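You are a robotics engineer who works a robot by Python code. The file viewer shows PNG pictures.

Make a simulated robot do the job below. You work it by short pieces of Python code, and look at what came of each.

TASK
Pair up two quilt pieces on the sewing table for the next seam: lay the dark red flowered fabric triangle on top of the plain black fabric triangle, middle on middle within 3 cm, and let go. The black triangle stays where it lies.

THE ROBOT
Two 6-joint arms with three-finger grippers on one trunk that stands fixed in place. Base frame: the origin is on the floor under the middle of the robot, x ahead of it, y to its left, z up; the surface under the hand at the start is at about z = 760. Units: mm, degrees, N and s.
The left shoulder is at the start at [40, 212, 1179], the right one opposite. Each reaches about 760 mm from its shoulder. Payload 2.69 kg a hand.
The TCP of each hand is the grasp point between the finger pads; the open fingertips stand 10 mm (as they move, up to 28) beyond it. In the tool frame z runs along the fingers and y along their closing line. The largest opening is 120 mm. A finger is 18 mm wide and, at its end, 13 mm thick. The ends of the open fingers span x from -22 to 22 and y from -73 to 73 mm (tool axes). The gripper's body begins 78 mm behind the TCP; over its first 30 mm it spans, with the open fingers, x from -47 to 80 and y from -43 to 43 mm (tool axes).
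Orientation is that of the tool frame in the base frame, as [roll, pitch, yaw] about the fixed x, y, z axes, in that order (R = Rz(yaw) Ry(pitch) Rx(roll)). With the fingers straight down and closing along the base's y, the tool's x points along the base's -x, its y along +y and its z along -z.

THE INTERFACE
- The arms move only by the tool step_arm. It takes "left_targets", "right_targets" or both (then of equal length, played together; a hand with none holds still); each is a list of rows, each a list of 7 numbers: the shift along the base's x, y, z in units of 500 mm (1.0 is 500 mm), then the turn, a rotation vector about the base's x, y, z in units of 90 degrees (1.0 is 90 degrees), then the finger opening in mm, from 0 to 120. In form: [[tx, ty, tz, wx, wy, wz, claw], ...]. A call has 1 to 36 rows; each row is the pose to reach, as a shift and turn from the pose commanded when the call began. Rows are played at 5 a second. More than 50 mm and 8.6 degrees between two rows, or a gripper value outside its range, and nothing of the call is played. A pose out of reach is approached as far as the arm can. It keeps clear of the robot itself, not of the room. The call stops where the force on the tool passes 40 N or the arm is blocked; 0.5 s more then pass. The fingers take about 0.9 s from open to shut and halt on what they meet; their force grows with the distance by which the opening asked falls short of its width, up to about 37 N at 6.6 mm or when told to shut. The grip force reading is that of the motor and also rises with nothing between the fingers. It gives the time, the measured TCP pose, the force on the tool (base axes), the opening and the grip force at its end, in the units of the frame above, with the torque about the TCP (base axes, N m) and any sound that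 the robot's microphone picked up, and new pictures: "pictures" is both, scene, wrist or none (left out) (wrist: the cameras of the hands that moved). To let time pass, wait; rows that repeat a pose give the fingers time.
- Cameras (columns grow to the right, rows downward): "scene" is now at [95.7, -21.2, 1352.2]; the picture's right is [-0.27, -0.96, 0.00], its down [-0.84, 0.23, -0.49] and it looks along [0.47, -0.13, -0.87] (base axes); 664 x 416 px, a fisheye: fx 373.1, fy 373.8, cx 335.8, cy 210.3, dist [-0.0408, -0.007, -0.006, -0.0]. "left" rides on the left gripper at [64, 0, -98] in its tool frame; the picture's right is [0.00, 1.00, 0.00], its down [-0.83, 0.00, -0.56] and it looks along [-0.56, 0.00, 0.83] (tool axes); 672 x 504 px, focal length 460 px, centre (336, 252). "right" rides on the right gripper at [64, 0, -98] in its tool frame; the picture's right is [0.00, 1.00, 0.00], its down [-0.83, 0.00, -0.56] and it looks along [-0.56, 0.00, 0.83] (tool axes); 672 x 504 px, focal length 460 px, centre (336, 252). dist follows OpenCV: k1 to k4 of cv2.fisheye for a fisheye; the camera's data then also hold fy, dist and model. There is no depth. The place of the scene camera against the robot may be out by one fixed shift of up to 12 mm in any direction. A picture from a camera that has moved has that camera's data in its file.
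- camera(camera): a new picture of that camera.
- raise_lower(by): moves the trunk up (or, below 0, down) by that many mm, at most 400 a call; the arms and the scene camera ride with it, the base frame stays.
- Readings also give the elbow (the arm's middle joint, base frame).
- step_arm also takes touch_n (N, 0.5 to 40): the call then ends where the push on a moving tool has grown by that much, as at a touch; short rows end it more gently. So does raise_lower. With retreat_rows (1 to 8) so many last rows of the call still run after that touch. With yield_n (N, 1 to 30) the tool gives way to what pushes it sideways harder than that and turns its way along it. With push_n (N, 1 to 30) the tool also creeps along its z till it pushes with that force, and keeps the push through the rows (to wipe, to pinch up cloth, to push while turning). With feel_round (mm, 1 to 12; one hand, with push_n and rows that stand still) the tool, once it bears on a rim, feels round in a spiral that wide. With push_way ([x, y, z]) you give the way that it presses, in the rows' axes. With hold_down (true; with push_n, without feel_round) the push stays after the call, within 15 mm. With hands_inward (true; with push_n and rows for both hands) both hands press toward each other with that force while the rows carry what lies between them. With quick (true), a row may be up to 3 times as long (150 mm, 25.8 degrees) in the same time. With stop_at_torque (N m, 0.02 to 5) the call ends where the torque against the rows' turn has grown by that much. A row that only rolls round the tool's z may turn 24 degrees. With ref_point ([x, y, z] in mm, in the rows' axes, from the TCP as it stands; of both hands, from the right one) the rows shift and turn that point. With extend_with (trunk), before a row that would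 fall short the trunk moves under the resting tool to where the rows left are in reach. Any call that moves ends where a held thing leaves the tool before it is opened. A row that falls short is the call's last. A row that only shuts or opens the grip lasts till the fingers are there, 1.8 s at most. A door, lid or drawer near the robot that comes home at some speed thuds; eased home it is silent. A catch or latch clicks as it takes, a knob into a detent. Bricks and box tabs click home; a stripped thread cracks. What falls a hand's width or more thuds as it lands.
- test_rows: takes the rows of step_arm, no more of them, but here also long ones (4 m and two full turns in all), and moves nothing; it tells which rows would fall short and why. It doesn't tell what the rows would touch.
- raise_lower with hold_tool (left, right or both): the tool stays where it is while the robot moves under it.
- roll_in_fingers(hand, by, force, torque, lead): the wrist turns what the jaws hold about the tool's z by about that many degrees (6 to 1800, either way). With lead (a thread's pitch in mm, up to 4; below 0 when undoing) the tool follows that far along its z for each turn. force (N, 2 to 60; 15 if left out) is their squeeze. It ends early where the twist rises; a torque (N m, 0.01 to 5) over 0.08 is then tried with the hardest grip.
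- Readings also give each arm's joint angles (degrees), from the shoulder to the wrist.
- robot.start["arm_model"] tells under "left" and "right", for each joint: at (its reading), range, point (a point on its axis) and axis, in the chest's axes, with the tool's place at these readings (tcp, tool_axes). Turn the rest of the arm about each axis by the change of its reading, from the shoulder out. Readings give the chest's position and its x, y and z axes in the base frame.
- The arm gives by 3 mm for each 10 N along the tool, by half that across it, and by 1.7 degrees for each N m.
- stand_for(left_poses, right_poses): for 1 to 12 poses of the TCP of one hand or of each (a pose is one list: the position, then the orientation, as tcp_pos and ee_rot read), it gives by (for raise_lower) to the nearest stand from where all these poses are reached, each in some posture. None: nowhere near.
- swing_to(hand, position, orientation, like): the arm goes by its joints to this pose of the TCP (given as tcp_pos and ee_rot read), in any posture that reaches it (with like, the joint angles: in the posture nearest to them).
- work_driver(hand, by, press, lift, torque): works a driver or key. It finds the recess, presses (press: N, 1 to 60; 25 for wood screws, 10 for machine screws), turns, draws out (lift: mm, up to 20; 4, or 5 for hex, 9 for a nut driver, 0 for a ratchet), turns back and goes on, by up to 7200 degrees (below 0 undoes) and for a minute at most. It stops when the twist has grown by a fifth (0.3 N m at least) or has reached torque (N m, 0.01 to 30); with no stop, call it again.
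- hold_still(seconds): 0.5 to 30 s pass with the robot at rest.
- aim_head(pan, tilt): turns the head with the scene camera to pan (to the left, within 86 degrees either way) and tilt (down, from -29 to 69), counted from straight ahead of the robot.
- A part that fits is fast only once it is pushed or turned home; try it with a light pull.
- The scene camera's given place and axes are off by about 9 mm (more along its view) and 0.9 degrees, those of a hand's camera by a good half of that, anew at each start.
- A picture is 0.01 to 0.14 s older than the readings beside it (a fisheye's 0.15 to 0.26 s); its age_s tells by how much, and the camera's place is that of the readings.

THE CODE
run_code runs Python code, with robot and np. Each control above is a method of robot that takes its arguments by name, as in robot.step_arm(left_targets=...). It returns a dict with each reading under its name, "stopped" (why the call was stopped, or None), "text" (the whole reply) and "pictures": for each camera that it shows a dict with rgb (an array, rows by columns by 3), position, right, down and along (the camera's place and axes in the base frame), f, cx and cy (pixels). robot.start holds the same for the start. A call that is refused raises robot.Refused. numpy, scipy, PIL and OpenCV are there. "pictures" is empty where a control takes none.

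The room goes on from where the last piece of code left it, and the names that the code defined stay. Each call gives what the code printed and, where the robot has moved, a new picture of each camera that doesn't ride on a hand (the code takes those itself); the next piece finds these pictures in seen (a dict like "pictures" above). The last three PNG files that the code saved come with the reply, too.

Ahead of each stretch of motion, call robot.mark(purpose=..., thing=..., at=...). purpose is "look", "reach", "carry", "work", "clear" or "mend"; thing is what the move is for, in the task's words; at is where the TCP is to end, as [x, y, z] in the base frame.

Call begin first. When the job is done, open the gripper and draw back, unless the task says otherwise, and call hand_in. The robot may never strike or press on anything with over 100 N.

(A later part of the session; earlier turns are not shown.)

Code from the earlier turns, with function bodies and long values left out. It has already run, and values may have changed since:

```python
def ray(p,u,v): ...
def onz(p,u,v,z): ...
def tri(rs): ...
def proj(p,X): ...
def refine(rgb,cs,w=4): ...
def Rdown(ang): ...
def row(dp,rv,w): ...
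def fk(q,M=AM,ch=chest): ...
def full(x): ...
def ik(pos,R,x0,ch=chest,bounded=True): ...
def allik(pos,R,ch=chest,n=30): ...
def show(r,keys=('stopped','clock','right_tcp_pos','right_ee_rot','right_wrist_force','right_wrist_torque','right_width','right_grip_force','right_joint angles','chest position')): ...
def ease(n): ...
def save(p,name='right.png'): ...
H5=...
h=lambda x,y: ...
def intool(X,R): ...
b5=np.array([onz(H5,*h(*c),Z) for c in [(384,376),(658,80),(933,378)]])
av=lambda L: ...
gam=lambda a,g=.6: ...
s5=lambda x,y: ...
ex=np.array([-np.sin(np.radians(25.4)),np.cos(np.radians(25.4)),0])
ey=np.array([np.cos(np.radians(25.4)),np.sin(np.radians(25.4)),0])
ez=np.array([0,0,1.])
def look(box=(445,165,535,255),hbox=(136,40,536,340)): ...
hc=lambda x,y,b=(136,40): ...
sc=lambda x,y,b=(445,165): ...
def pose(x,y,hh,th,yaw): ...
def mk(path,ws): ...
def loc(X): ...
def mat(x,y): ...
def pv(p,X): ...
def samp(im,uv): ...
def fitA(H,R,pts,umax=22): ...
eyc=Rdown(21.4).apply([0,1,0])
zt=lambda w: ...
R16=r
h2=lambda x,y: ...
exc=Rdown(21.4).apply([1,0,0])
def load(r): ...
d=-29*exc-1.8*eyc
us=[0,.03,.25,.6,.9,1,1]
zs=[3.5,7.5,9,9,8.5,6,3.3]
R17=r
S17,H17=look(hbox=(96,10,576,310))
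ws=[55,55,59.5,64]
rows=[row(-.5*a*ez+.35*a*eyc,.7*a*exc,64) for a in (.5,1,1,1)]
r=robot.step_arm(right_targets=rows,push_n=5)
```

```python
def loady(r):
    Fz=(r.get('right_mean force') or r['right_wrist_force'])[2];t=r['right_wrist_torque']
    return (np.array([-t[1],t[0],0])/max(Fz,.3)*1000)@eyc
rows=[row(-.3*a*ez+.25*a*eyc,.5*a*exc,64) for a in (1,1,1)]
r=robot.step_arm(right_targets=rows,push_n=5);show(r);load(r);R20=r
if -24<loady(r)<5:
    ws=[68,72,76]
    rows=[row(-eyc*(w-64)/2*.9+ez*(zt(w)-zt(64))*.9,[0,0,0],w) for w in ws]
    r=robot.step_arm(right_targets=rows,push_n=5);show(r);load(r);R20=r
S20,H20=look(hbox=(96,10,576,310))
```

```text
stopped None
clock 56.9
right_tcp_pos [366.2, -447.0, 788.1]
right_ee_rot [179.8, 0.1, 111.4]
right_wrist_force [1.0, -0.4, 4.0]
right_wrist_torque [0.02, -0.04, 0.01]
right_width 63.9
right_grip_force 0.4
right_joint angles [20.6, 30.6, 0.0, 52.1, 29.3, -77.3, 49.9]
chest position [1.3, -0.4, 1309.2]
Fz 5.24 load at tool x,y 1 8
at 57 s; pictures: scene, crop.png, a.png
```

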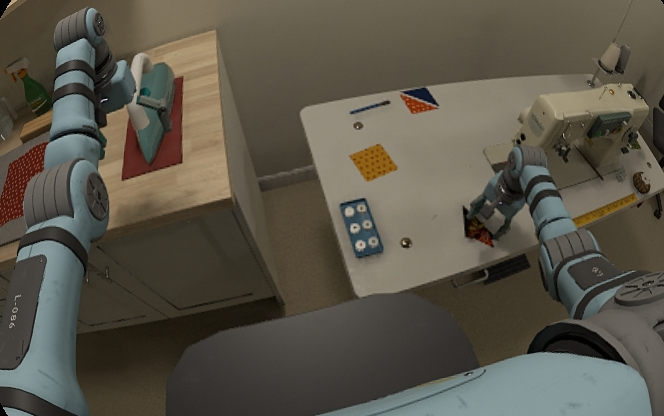

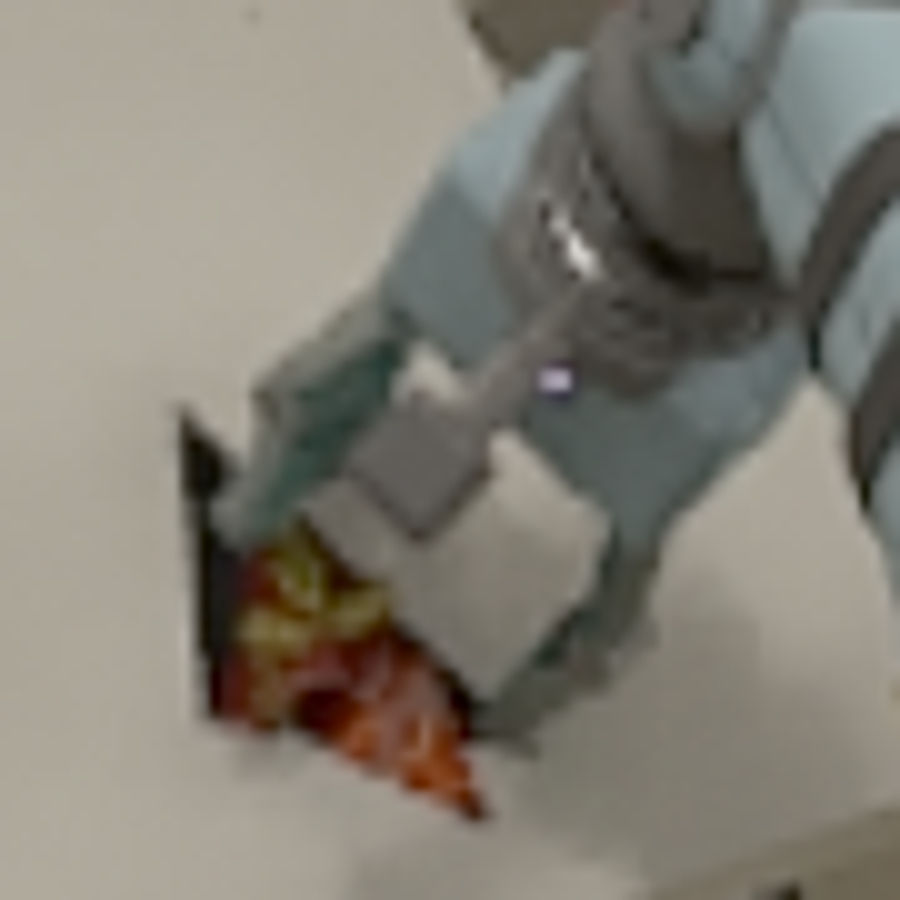

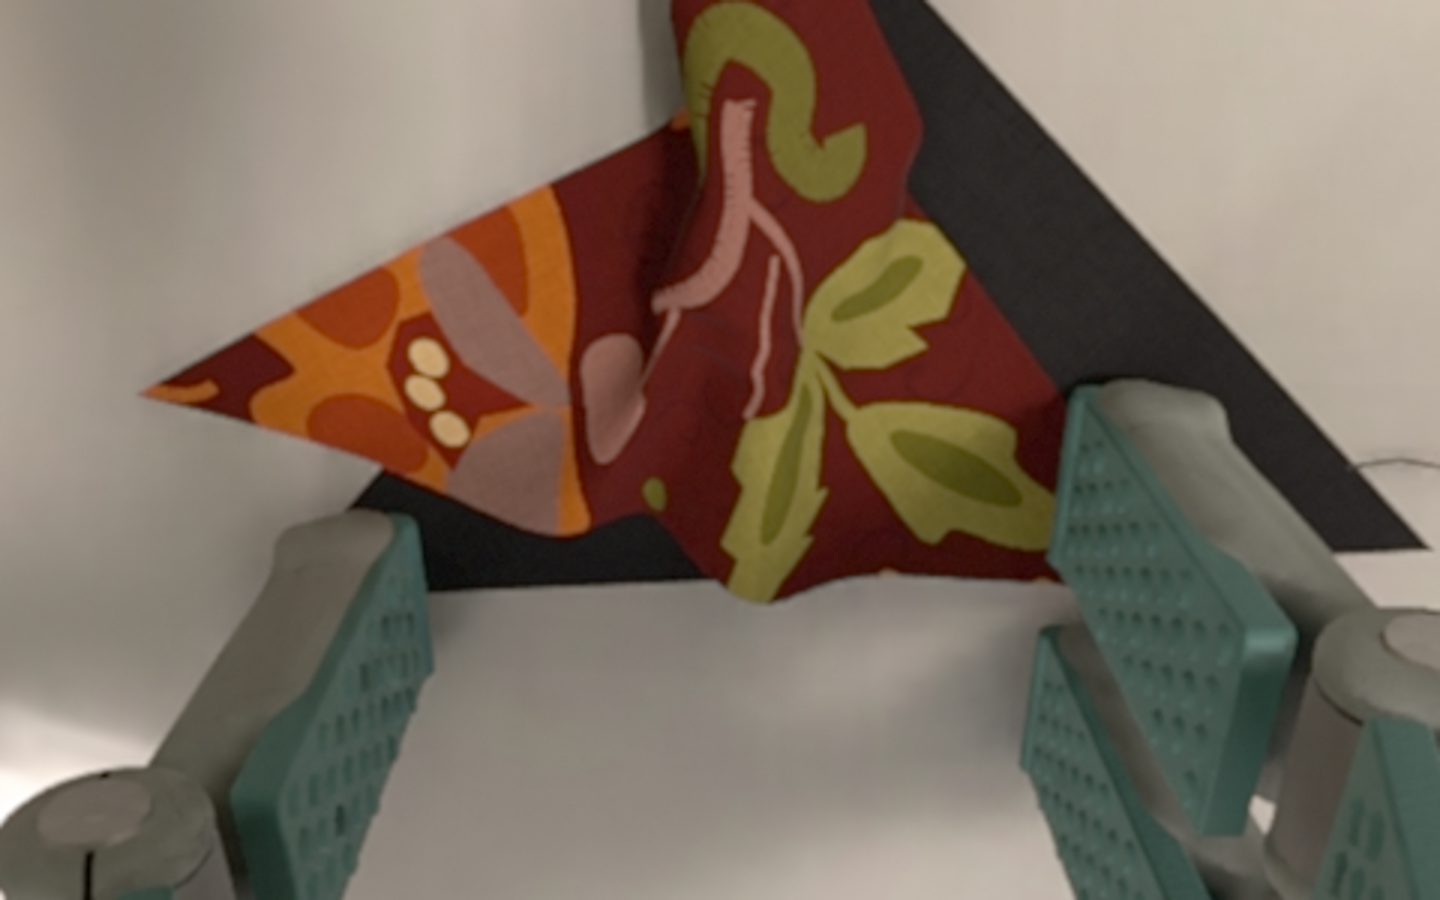

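```python
ws=[68,72,76]
rows=[row(-eyc*(w-64)/2+ez*(zt(w)-zt(64))*.9,-.17*exc,w) for w in ws]
r=robot.step_arm(right_targets=rows,push_n=5);show(r);load(r);R21=r
S21,H21=look(hbox=(96,10,576,310))
```

```text
stopped None
clock 58.0
right_tcp_pos [361.0, -448.4, 786.3]
right_ee_rot [179.7, 0.1, 111.5]
right_wrist_force [0.8, 0.3, 3.9]
right_wrist_torque [0.02, 0.0, -0.01]
right_width 76.0
right_grip_force 0.1
right_joint angles [19.2, 31.2, 0.0, 53.3, 30.2, -77.1, 50.0]
chest position [1.4, -0.3, 1309.3]
Fz 3.9 load at tool x,y 5 2
at 58 s; pictures: scene, crop.png, a.png
```

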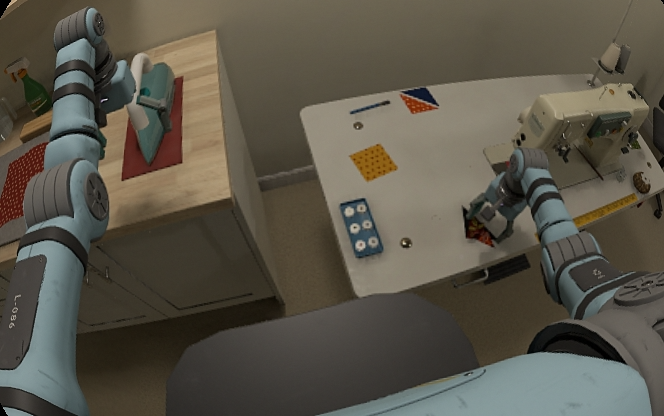

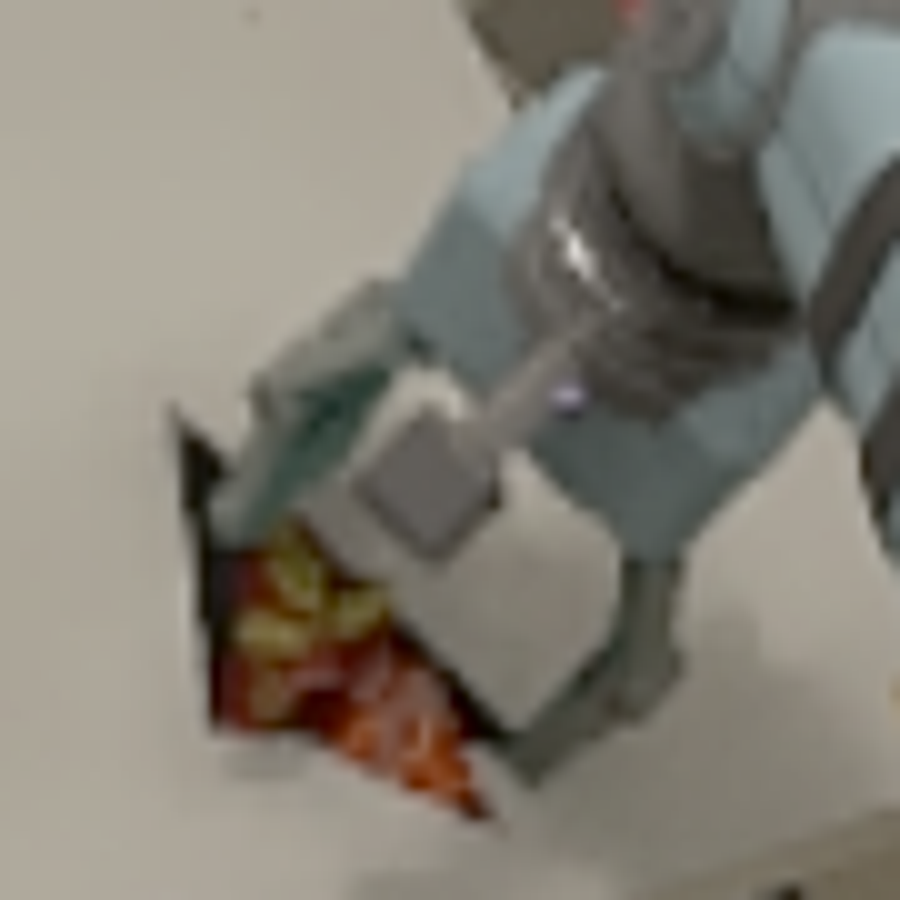

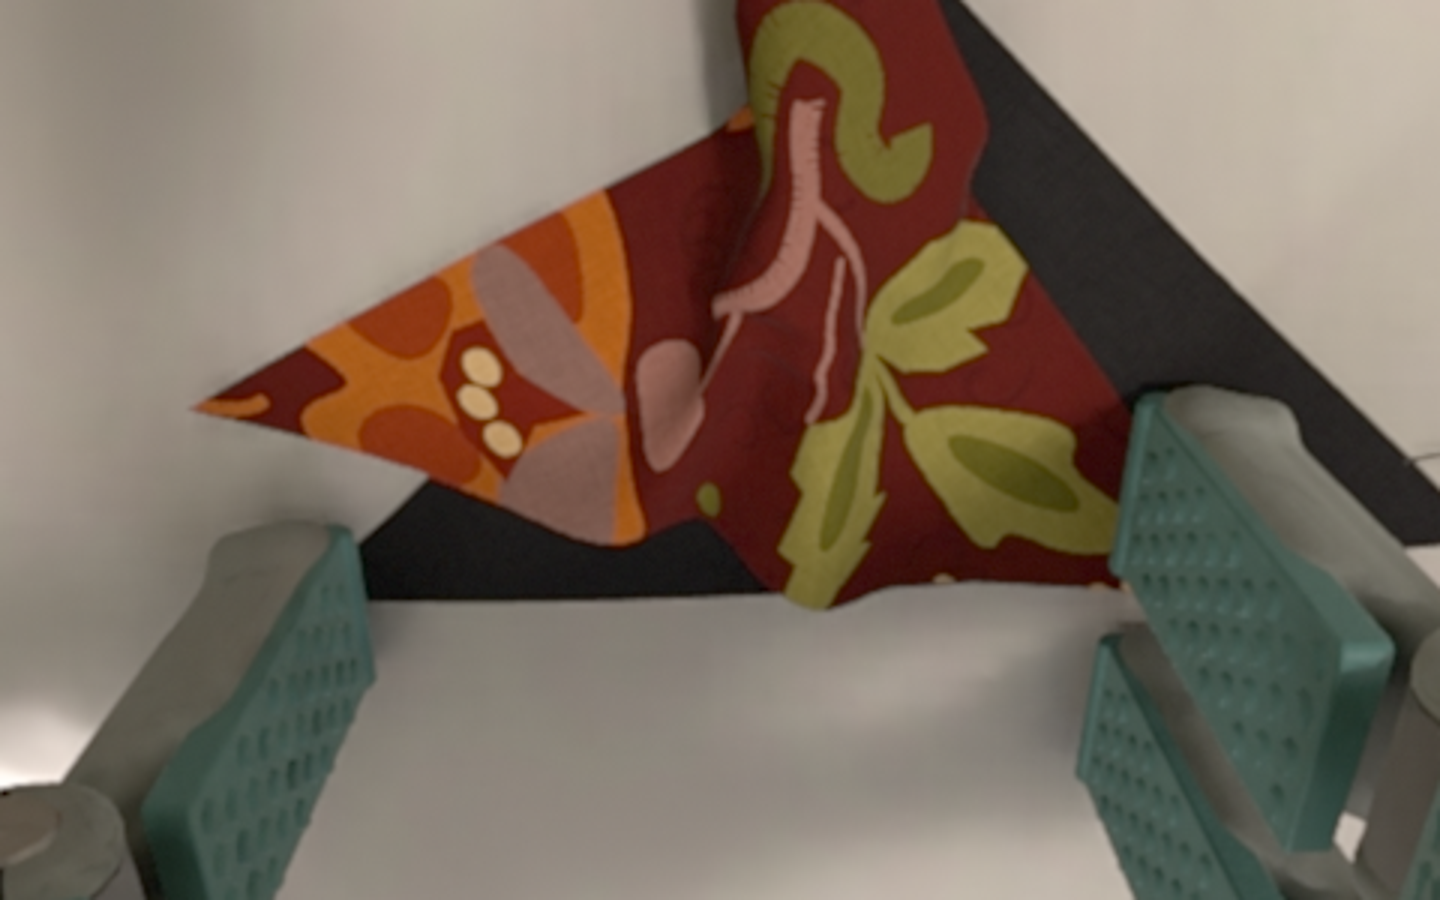

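```python
ws=[76,79.5,83]
rows=[row(-eyc*(w-76)/2+ez*(zt(w)-zt(76))*1.0,-.3*exc,w) for w in ws]
r=robot.step_arm(right_targets=rows,push_n=5);show(r);load(r);R22=r
S22,H22=look(hbox=(96,10,616,310))
```

```text
stopped None
clock 59.0
right_tcp_pos [359.3, -449.3, 784.0]
right_ee_rot [179.7, 0.1, 111.5]
right_wrist_force [1.5, 0.2, 3.1]
right_wrist_torque [0.02, 0.01, 0.03]
right_width 83.3
right_grip_force 0.2
right_joint angles [18.7, 31.4, 0.0, 53.5, 30.5, -76.8, 50.0]
chest position [1.4, -0.4, 1309.3]
Fz 3.1 load at tool x,y 7 -1
at 59 s; pictures: scene, crop.png, a.png
```

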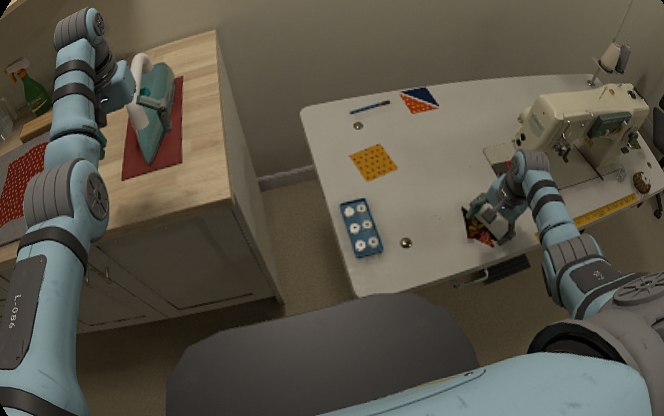

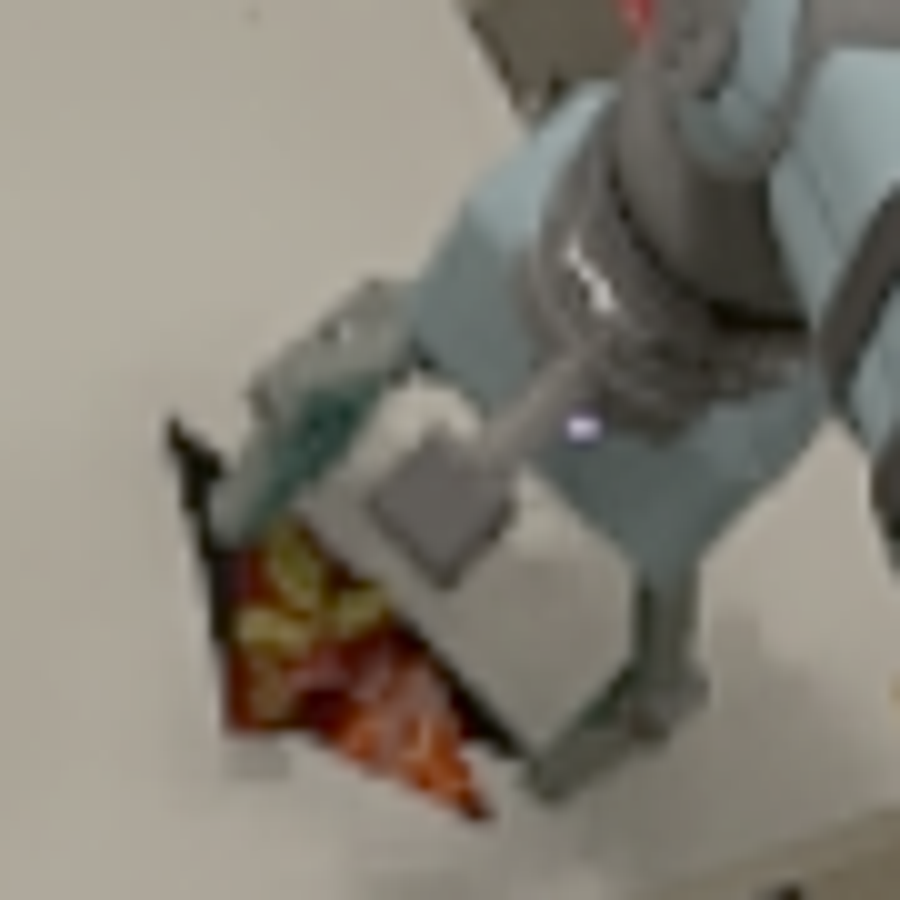

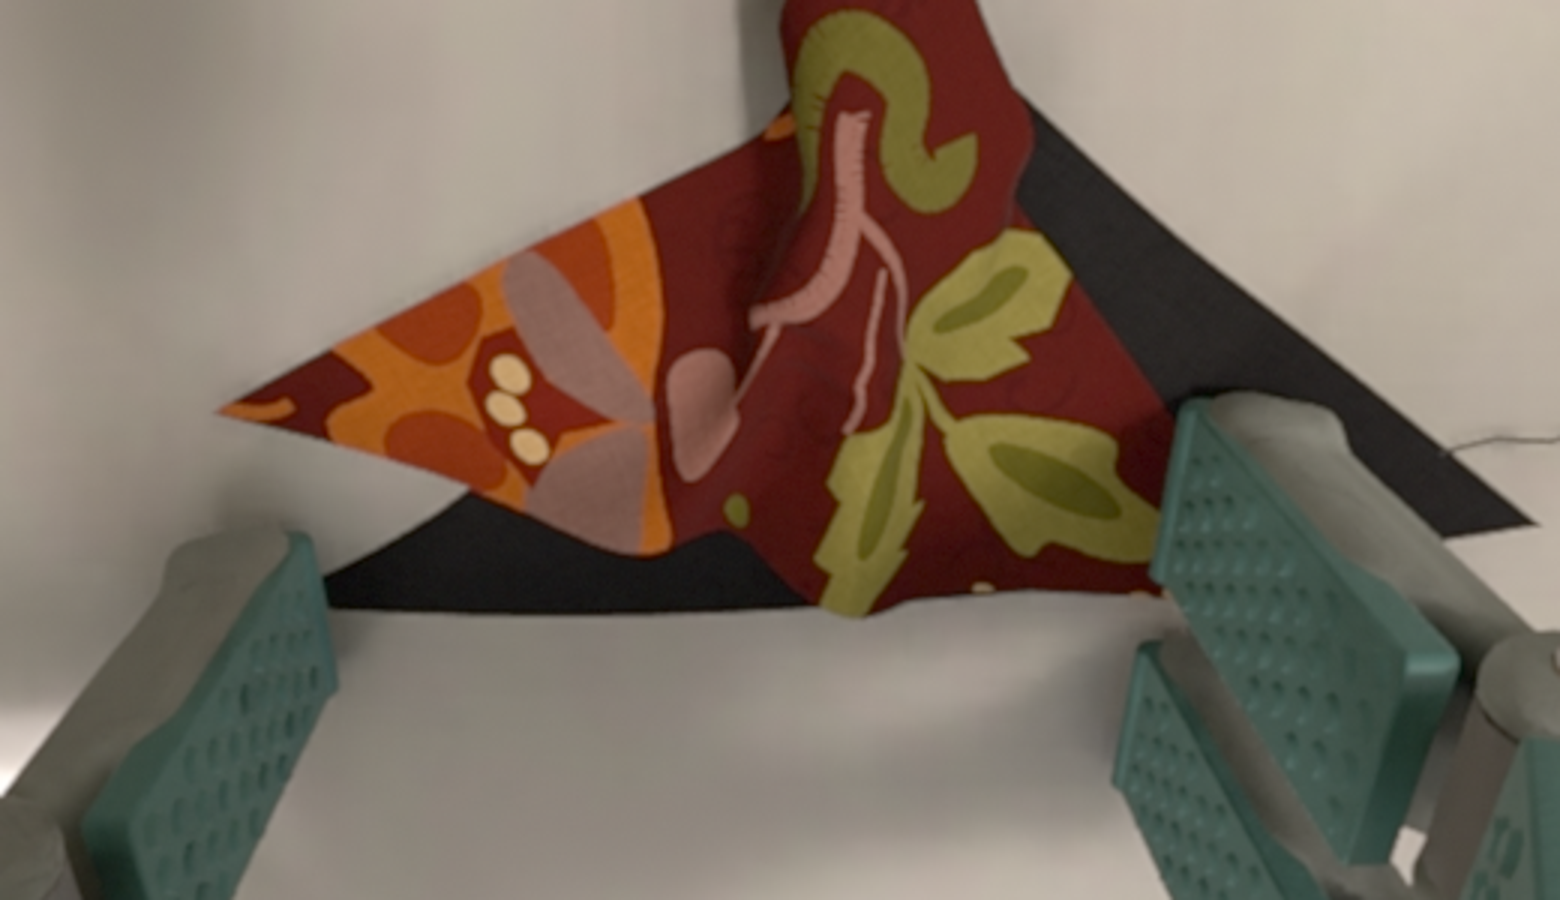

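```python
h3=lambda x,y:hc(x,y,(96,10))
f17=loc(onz(H17,*h3(470,578),762));f22=loc(onz(H22,*h3(328,607),762))
tip17=loc(onz(H17,*h3(318,583),762))
print(f17,f22,tip17,'tip now',tip17+f22-f17,'start',loc(b5[0]))
dl=loc(b5[0])-(tip17+f22-f17);dl=np.clip(dl,[-3,4,0],[0,8,0]);d=dl[0]*ex+dl[1]*ey;print(dl)
robot.mark(purpose='mend',thing='plain black fabric triangle',at=(np.array(R22['right_tcp_pos'])+d).tolist())
rows=[row(d*a,[0,0,0],83) for a in (.3,.75,1)]+[row(d+.6*a*ez-.35*a*eyc,-.9*a*exc,83) for a in np.linspace(1/7,1,7)]
r=robot.step_arm(right_targets=rows,push_n=4.5);show(r);load(r);R23=r
S23,H23=look(hbox=(96,10,616,310))
```

```text
[-15.2 -22.    0. ] [-16.3 -51.1   0. ] [-14.6 -37.3   0. ] tip now [-15.7 -66.4   0. ] start [-21.4 -58.5   0. ]
[-3.   7.9  0. ]
stopped None
clock 61.3
right_tcp_pos [366.5, -450.1, 784.6]
right_ee_rot [179.2, -0.1, 111.2]
right_wrist_force [-0.3, 0.5, 4.4]
right_wrist_torque [-0.07, 0.22, -0.05]
right_width 83.7
right_grip_force 1.2
right_joint angles [20.8, 31.0, 0.0, 50.4, 30.3, -75.8, 48.9]
chest position [1.1, -0.3, 1309.3]
Fz 4.4 load at tool x,y 3 -52
at 61 s; pictures: scene, crop.png, a.png
```

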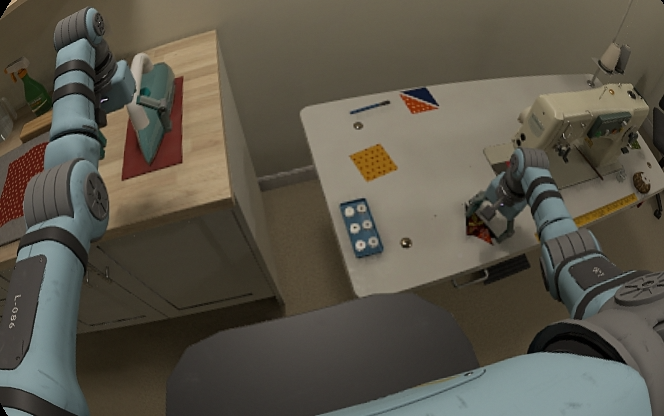

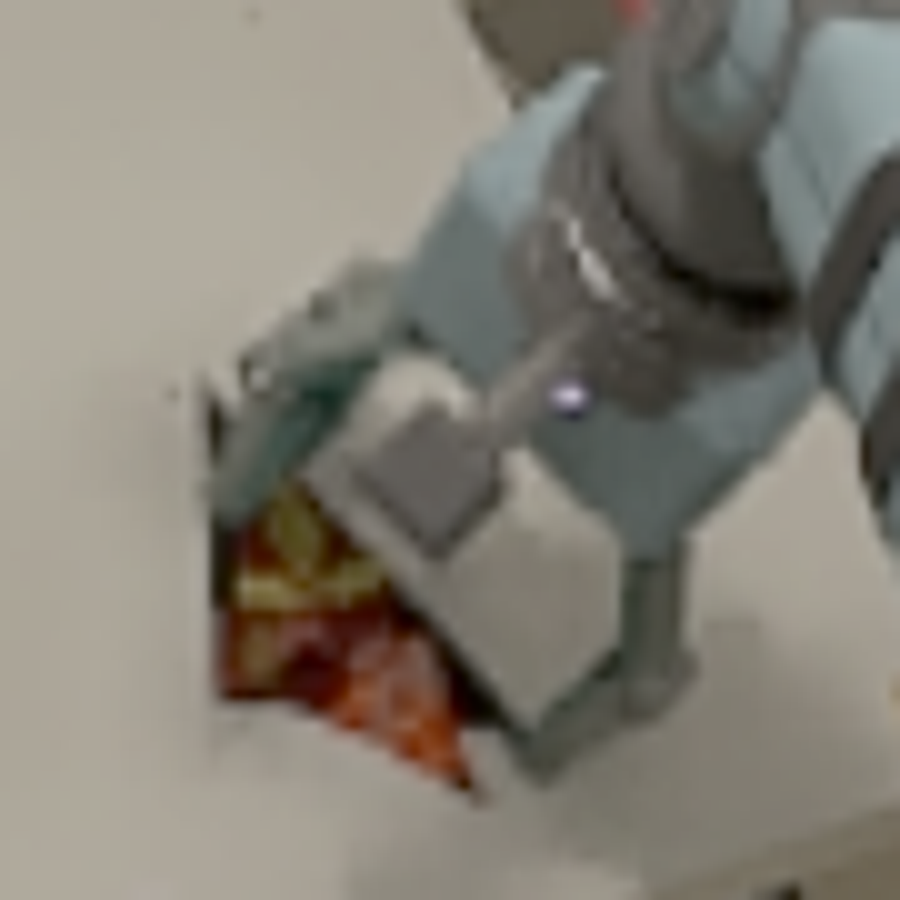

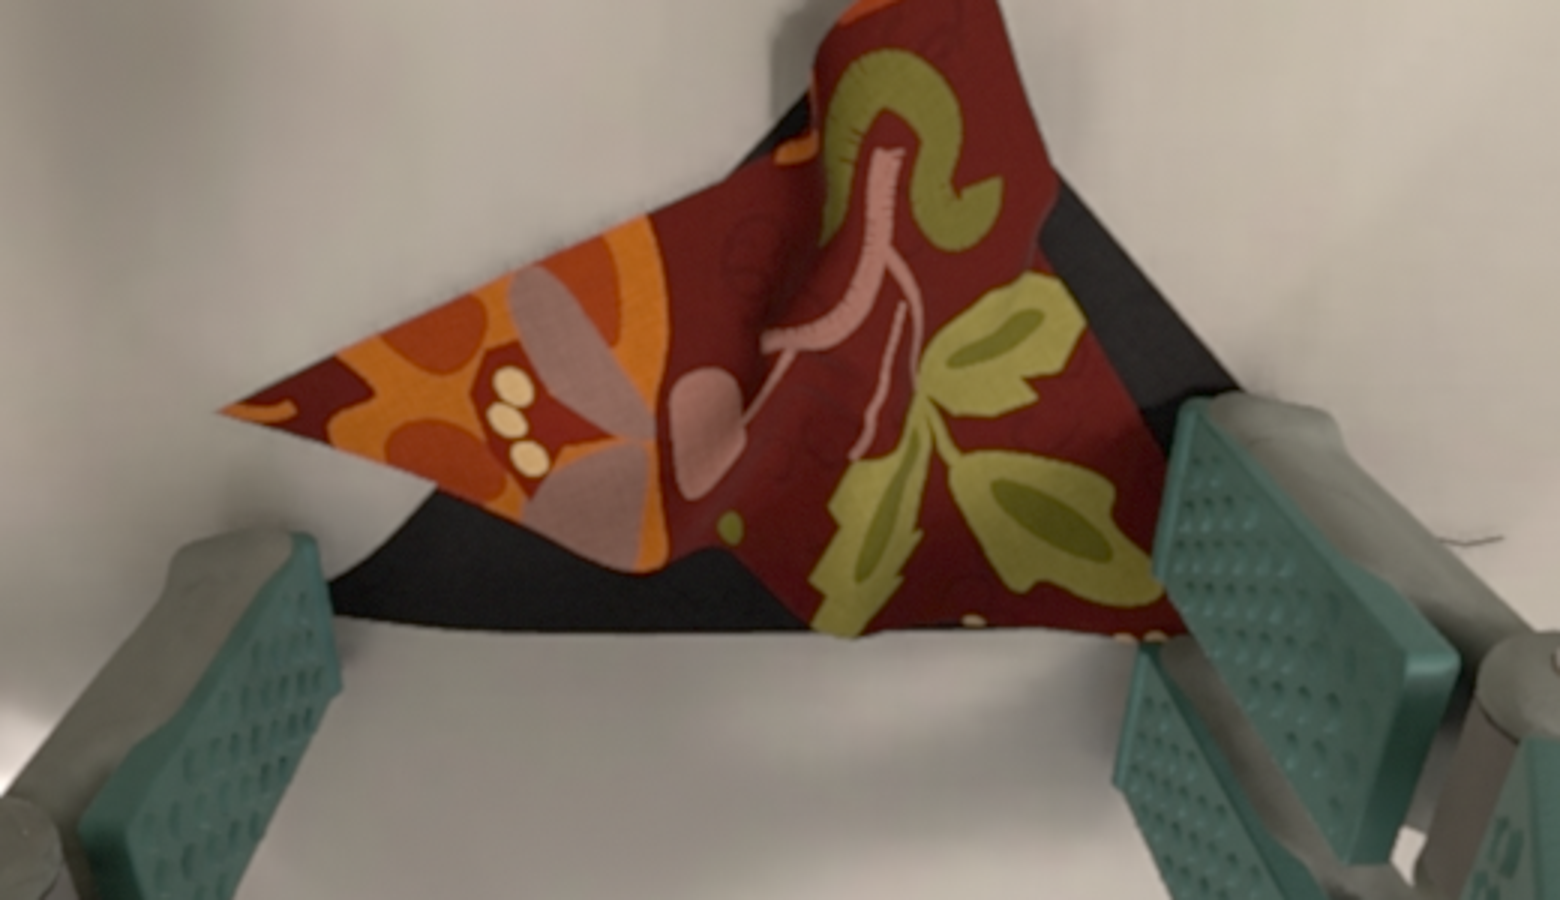

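```python
S23,H23=look(hbox=(96,10,616,310))
L=lambda c,H=H23,z=762:loc(onz(H,*h3(*c),z))[:2]
def line(a,b): return np.cross([*a,1],[*b,1])
def isec(l,m): x=np.cross(l,m);return x[:2]/x[2]
lA=line(L((437,487)),L((807,92)));lC=line(L((1058,173)),L((1240,388)));lH=line(L((520,631)),L((800,631)))
Bk=np.array([isec(lA,lH),isec(lA,lC),isec(lC,lH)]);print(Bk,Bk.mean(0),'start',np.array([loc(b)[:2] for b in b5]))
for nm,c in [('A tip',(214,412)),('dot',(508,421)),('bigleaf',(1052,520)),('ring',(648,214)),('leaf2',(996,340)),('gdot',(730,527)),('single',(335,613))]: print(nm,L(c))
print('tcp',loc(R23['right_tcp_pos']))
print('thread end now',L((1505,537)),'at first',loc(onz(H5,*h(958,337),762)))
```

```text
[[-21.1 -45.5]
 [ 31.7  14. ]
 [-29.7  69.3]] [-6.4 12.6] start [[-21.4 -58.5]
 [ 37.1   0.3]
 [-21.3  59. ]]
A tip [  1.9 -48.1]
dot [ -0.8 -21.7]
bigleaf [-14.4  28.6]
ring [16.4 -7.3]
leaf2 [ 3.5 22.5]
gdot [-12.9  -2.2]
single [-19.3 -41.8]
tcp [-19.8  -3.5  22.6]
thread end now [-19.4  72.7] at first [-11.9  62.6   0. ]
at 61 s; pictures: crop.png, a.png
```

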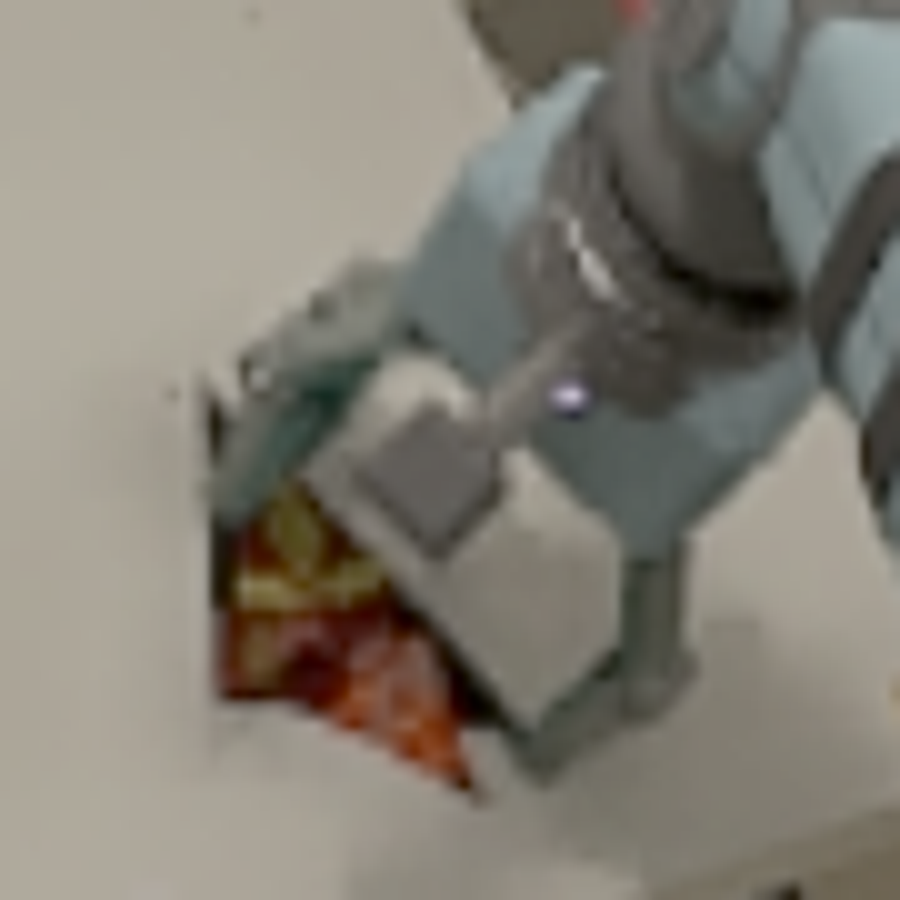

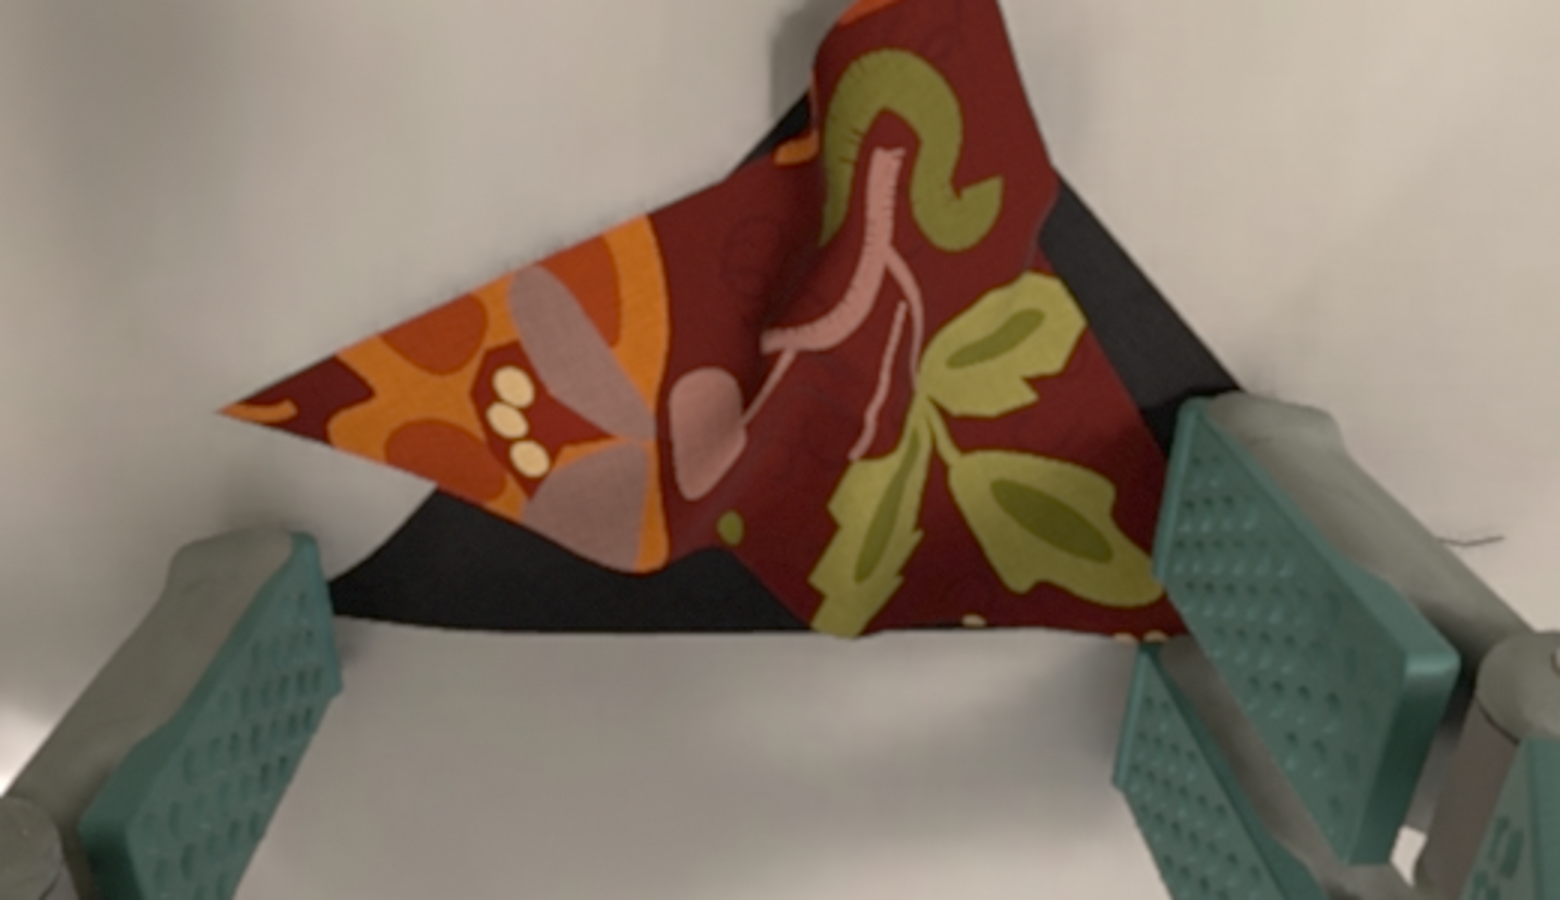

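```python
c0=loc(R23['right_tcp_pos']);d=(4-c0[0])*ex+(-4.3-c0[1])*ey
robot.mark(purpose='mend',thing='dark red flowered fabric triangle',at=(np.array(R23['right_tcp_pos'])+d+4*ez).tolist())
us=[0,.03,.25,.6,.9,1,1];zs=[3.5,8,11,12,11.5,9,6.5];ws=[83,83,75,67,59,59,59]
r=robot.step_arm(right_targets=[row(d*a+z*ez,1.0*a*exc+4*a*ez,w) for a,z,w in zip(us,zs,ws)]);show(r);R24=r
S24,H24=look(hbox=(96,40,616,340))
```

```text
stopped None
clock 63.0
right_tcp_pos [356.4, -429.5, 789.9]
right_ee_rot [179.5, -0.1, 115.2]
right_wrist_force [0.0, 0.4, 0.0]
right_wrist_torque [0.02, 0.05, 0.0]
right_width 59.1
right_grip_force 0.1
right_joint angles [15.1, 30.4, 0.0, 61.9, 30.0, -80.4, 50.7]
chest position [0.5, -0.4, 1308.7]
at 63 s; pictures: scene, crop.png, a.png
```

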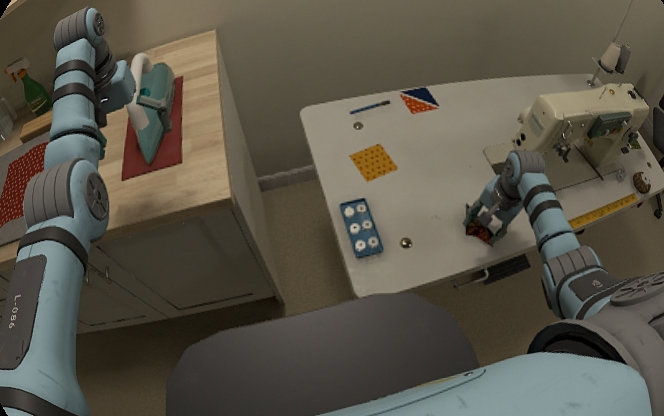

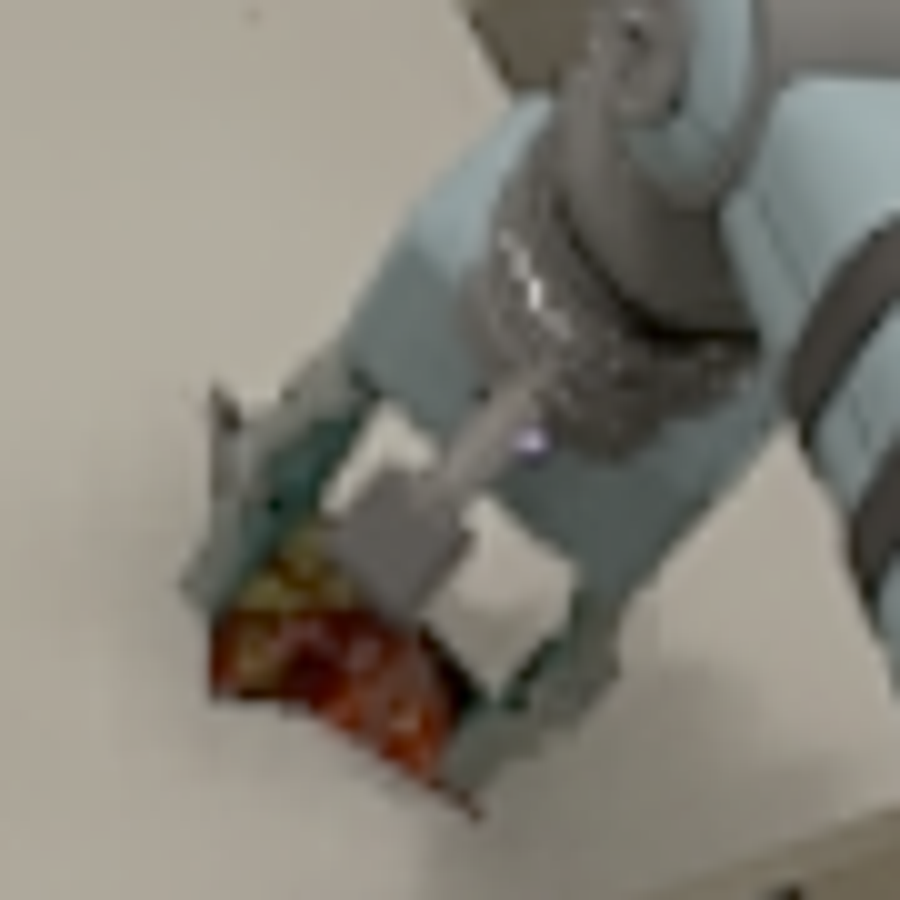

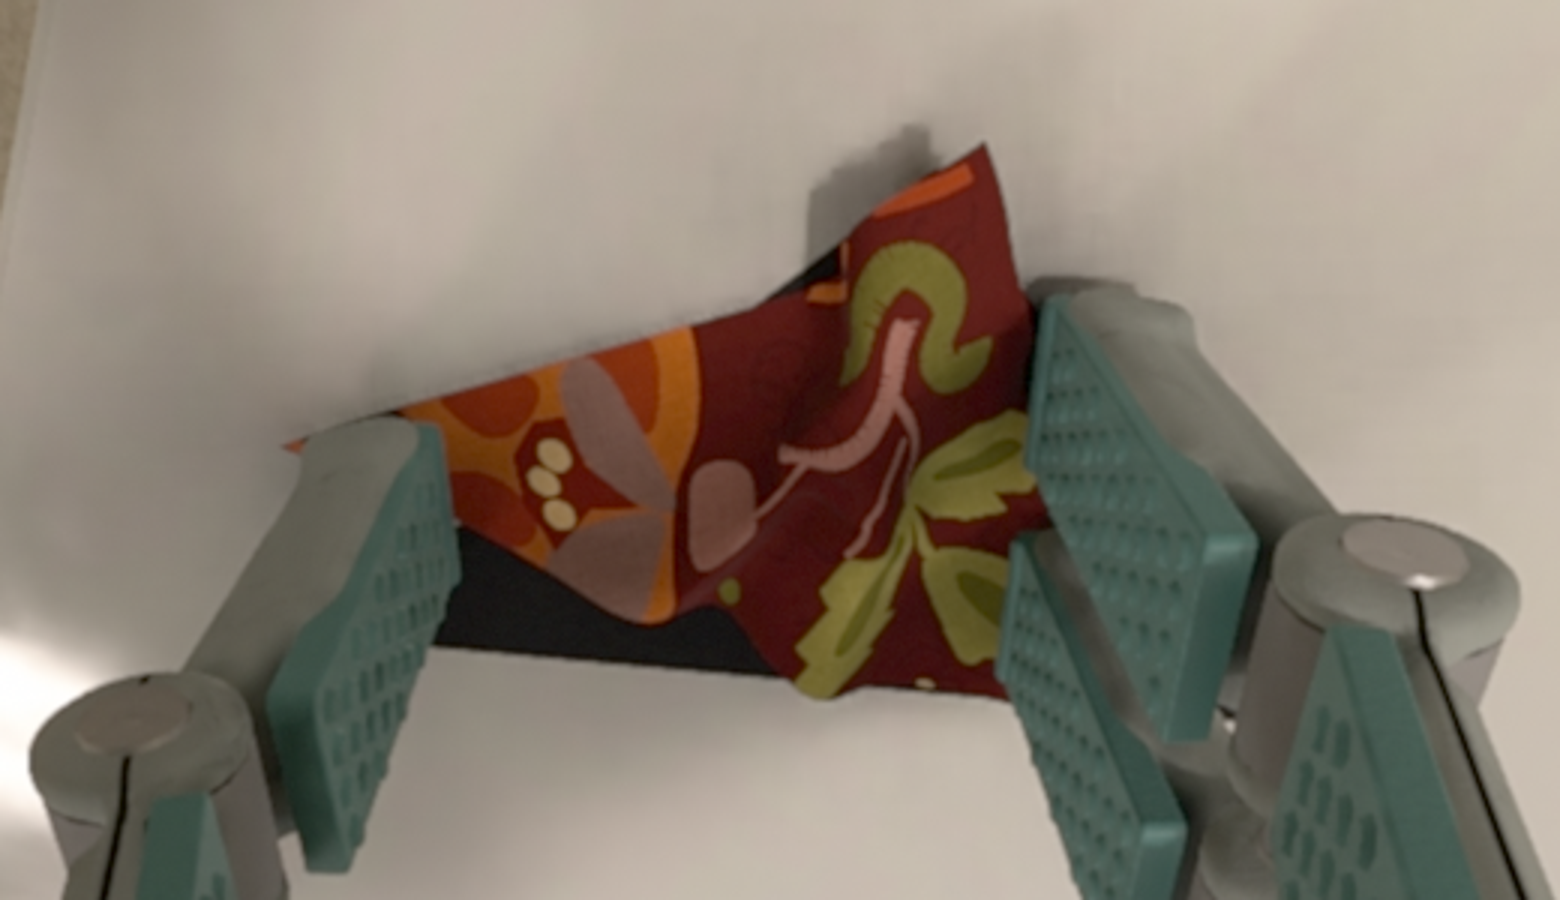

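```python
exc,eyc=ex,ey
rows=[row(-.5*ez,.35*ex,59)]*3
r=robot.step_arm(right_targets=rows,push_n=5);show(r);load(r);R25=r
def stroke():
    D=3*ex-19*ey
    robot.mark(purpose='mend',thing='dark red flowered fabric triangle',at=(np.array(R25['right_tcp_pos'])+D-2*ez).tolist())
    ws=[59,62.5,66,69.5,73,73];us=[.06,.26,.5,.74,.94,1]
    return robot.step_arm(right_targets=[row(D*a+ez*(zt(w)-zt(59)),4*a*ez,w) for a,w in zip(us,ws)],push_n=5)
if -24<loady(r)<24:
    r=stroke();show(r);load(r);R26=r
S25,H25=look(hbox=(96,40,616,340))
```

```text
stopped None
clock 64.0
right_tcp_pos [356.3, -428.9, 788.9]
right_ee_rot [179.8, 0.0, 115.3]
right_wrist_force [0.4, 1.4, 4.8]
right_wrist_torque [0.01, -0.02, 0.01]
right_width 59.1
right_grip_force 0.6
right_joint angles [15.6, 30.1, 0.0, 61.0, 29.5, -80.1, 50.4]
chest position [-0.0, 0.6, 1310.1]
Fz 4.54 load at tool x,y 0 5
stopped None
clock 65.5
right_tcp_pos [338.6, -433.5, 786.3]
right_ee_rot [179.8, -0.1, 119.5]
right_wrist_force [1.0, 0.8, 5.5]
right_wrist_torque [0.04, -0.13, 0.0]
right_width 73.7
right_grip_force 0.9
right_joint angles [11.5, 32.0, 0.0, 64.6, 32.0, -79.8, 47.3]
chest position [0.2, 0.5, 1310.1]
Fz 5.5 load at tool x,y -4 24
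at 66 s; pictures: scene, crop.png, a.png
```

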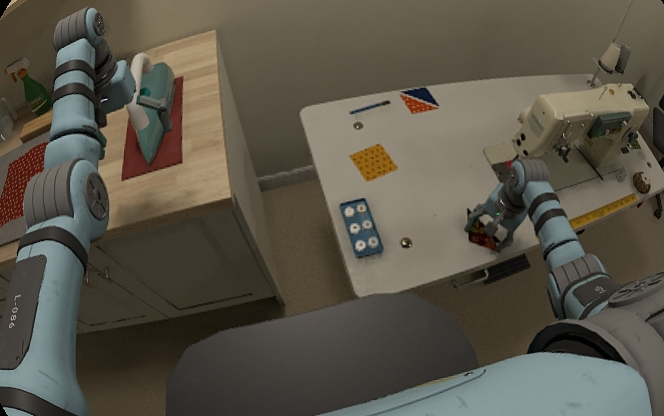

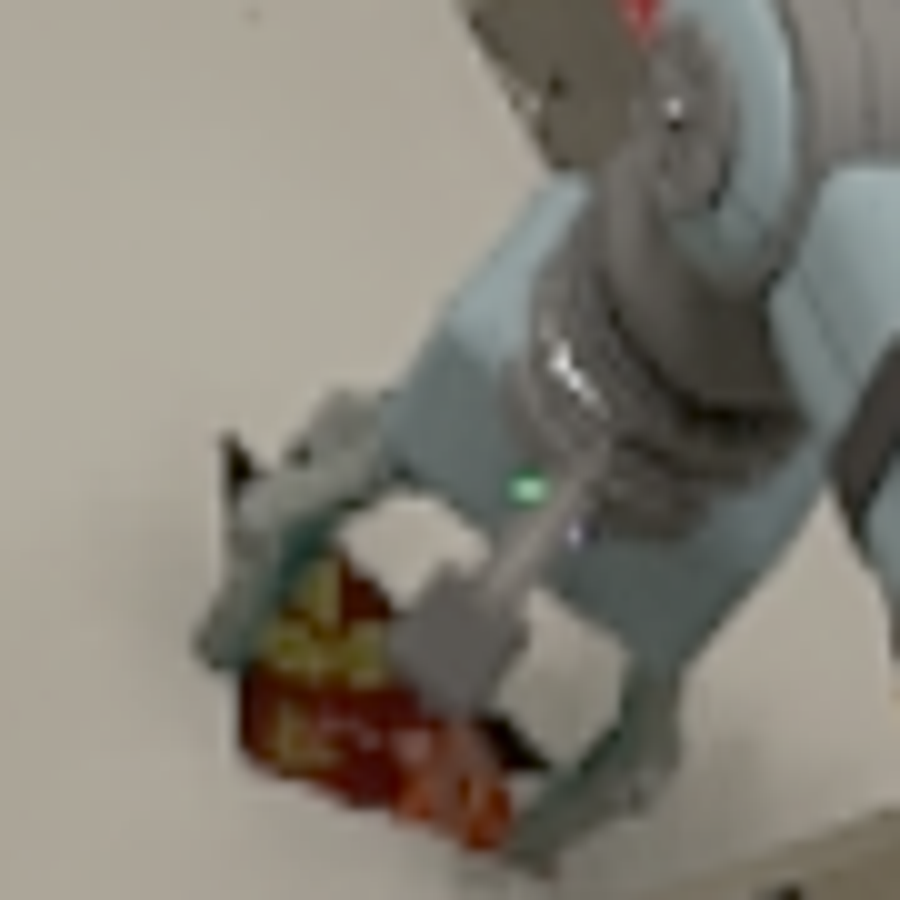

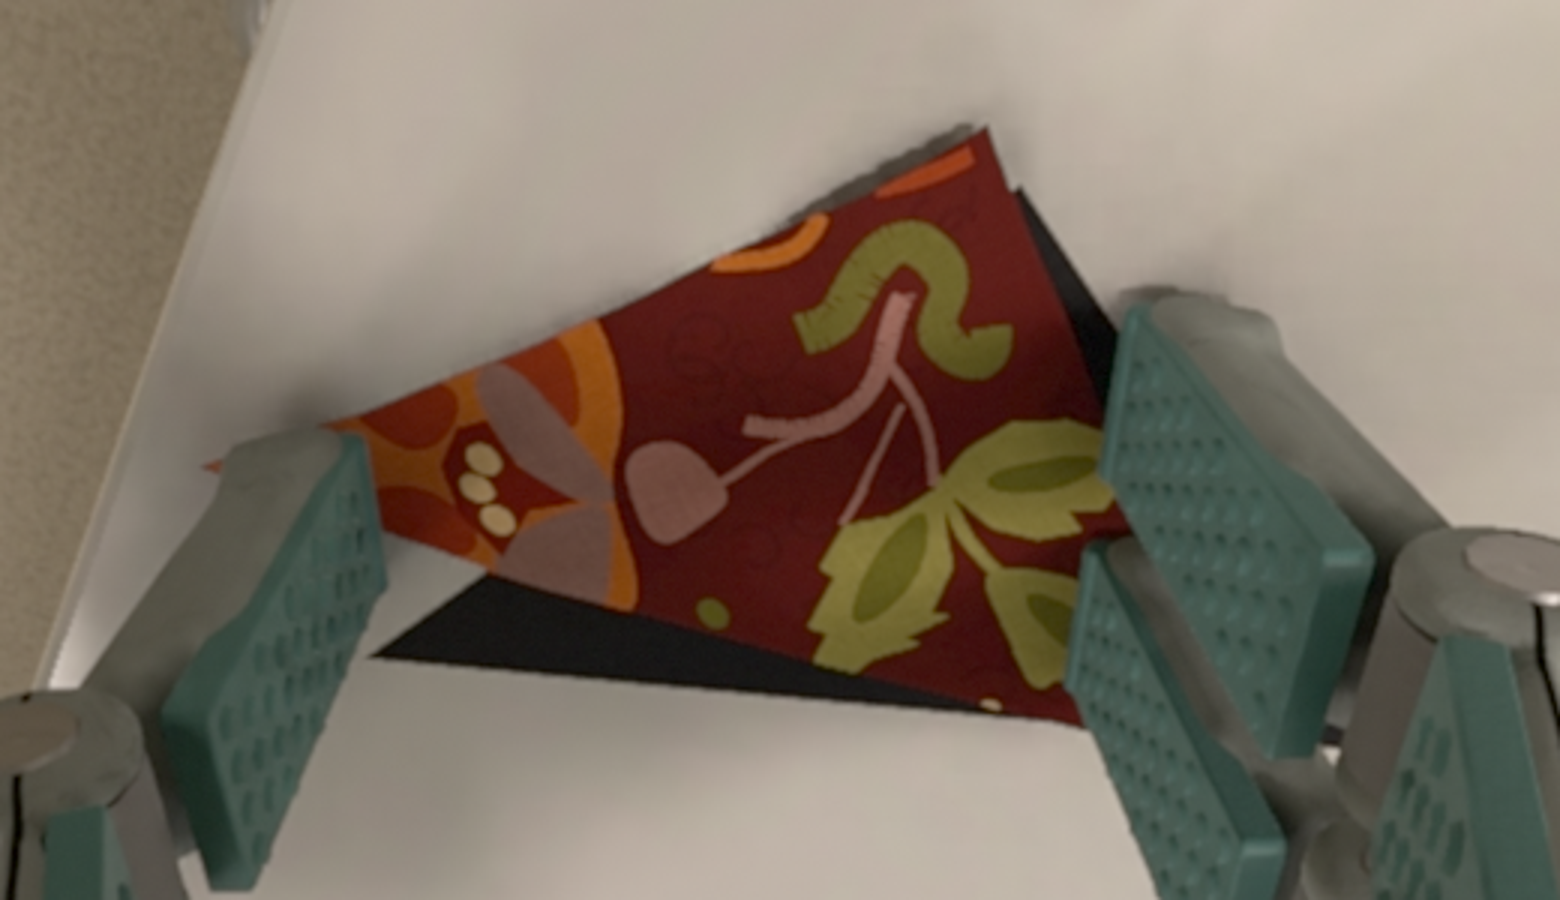

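```python
S26,H26=look(hbox=(96,40,616,340))
L=lambda c,H=H26,z=762:loc(onz(H,*h2(*c),z))[:2]
def full3(A,B): v=B-A;return np.array([A,B,B+np.array([-v[1],v[0]])])
Bk=full3(L((368,657)),L((1019,187)));Rd=full3(L((203,467)),L((988,126)))
b0l=np.array([loc(b)[:2] for b in b5])
print('black',Bk,Bk.mean(0),np.linalg.norm(Bk[1]-Bk[0]),'moved',Bk.mean(0)-b0l.mean(0))
print('red',Rd,Rd.mean(0),np.linalg.norm(Rd[1]-Rd[0]),'offset',Rd.mean(0)-Bk.mean(0))
```

```text
black [[-16.8 -57.7]
 [ 37.8   2.6]
 [-22.6  57.2]] [-0.5  0.7] 81.35863883570198 moved [1.4 0.4]
red [[  5.  -72.4]
 [ 42.7  -1. ]
 [-28.7  36.7]] [  6.3 -12.2] 80.7236982562233 offset [  6.8 -12.9]
at 66 s; pictures: crop.png, a.png
```

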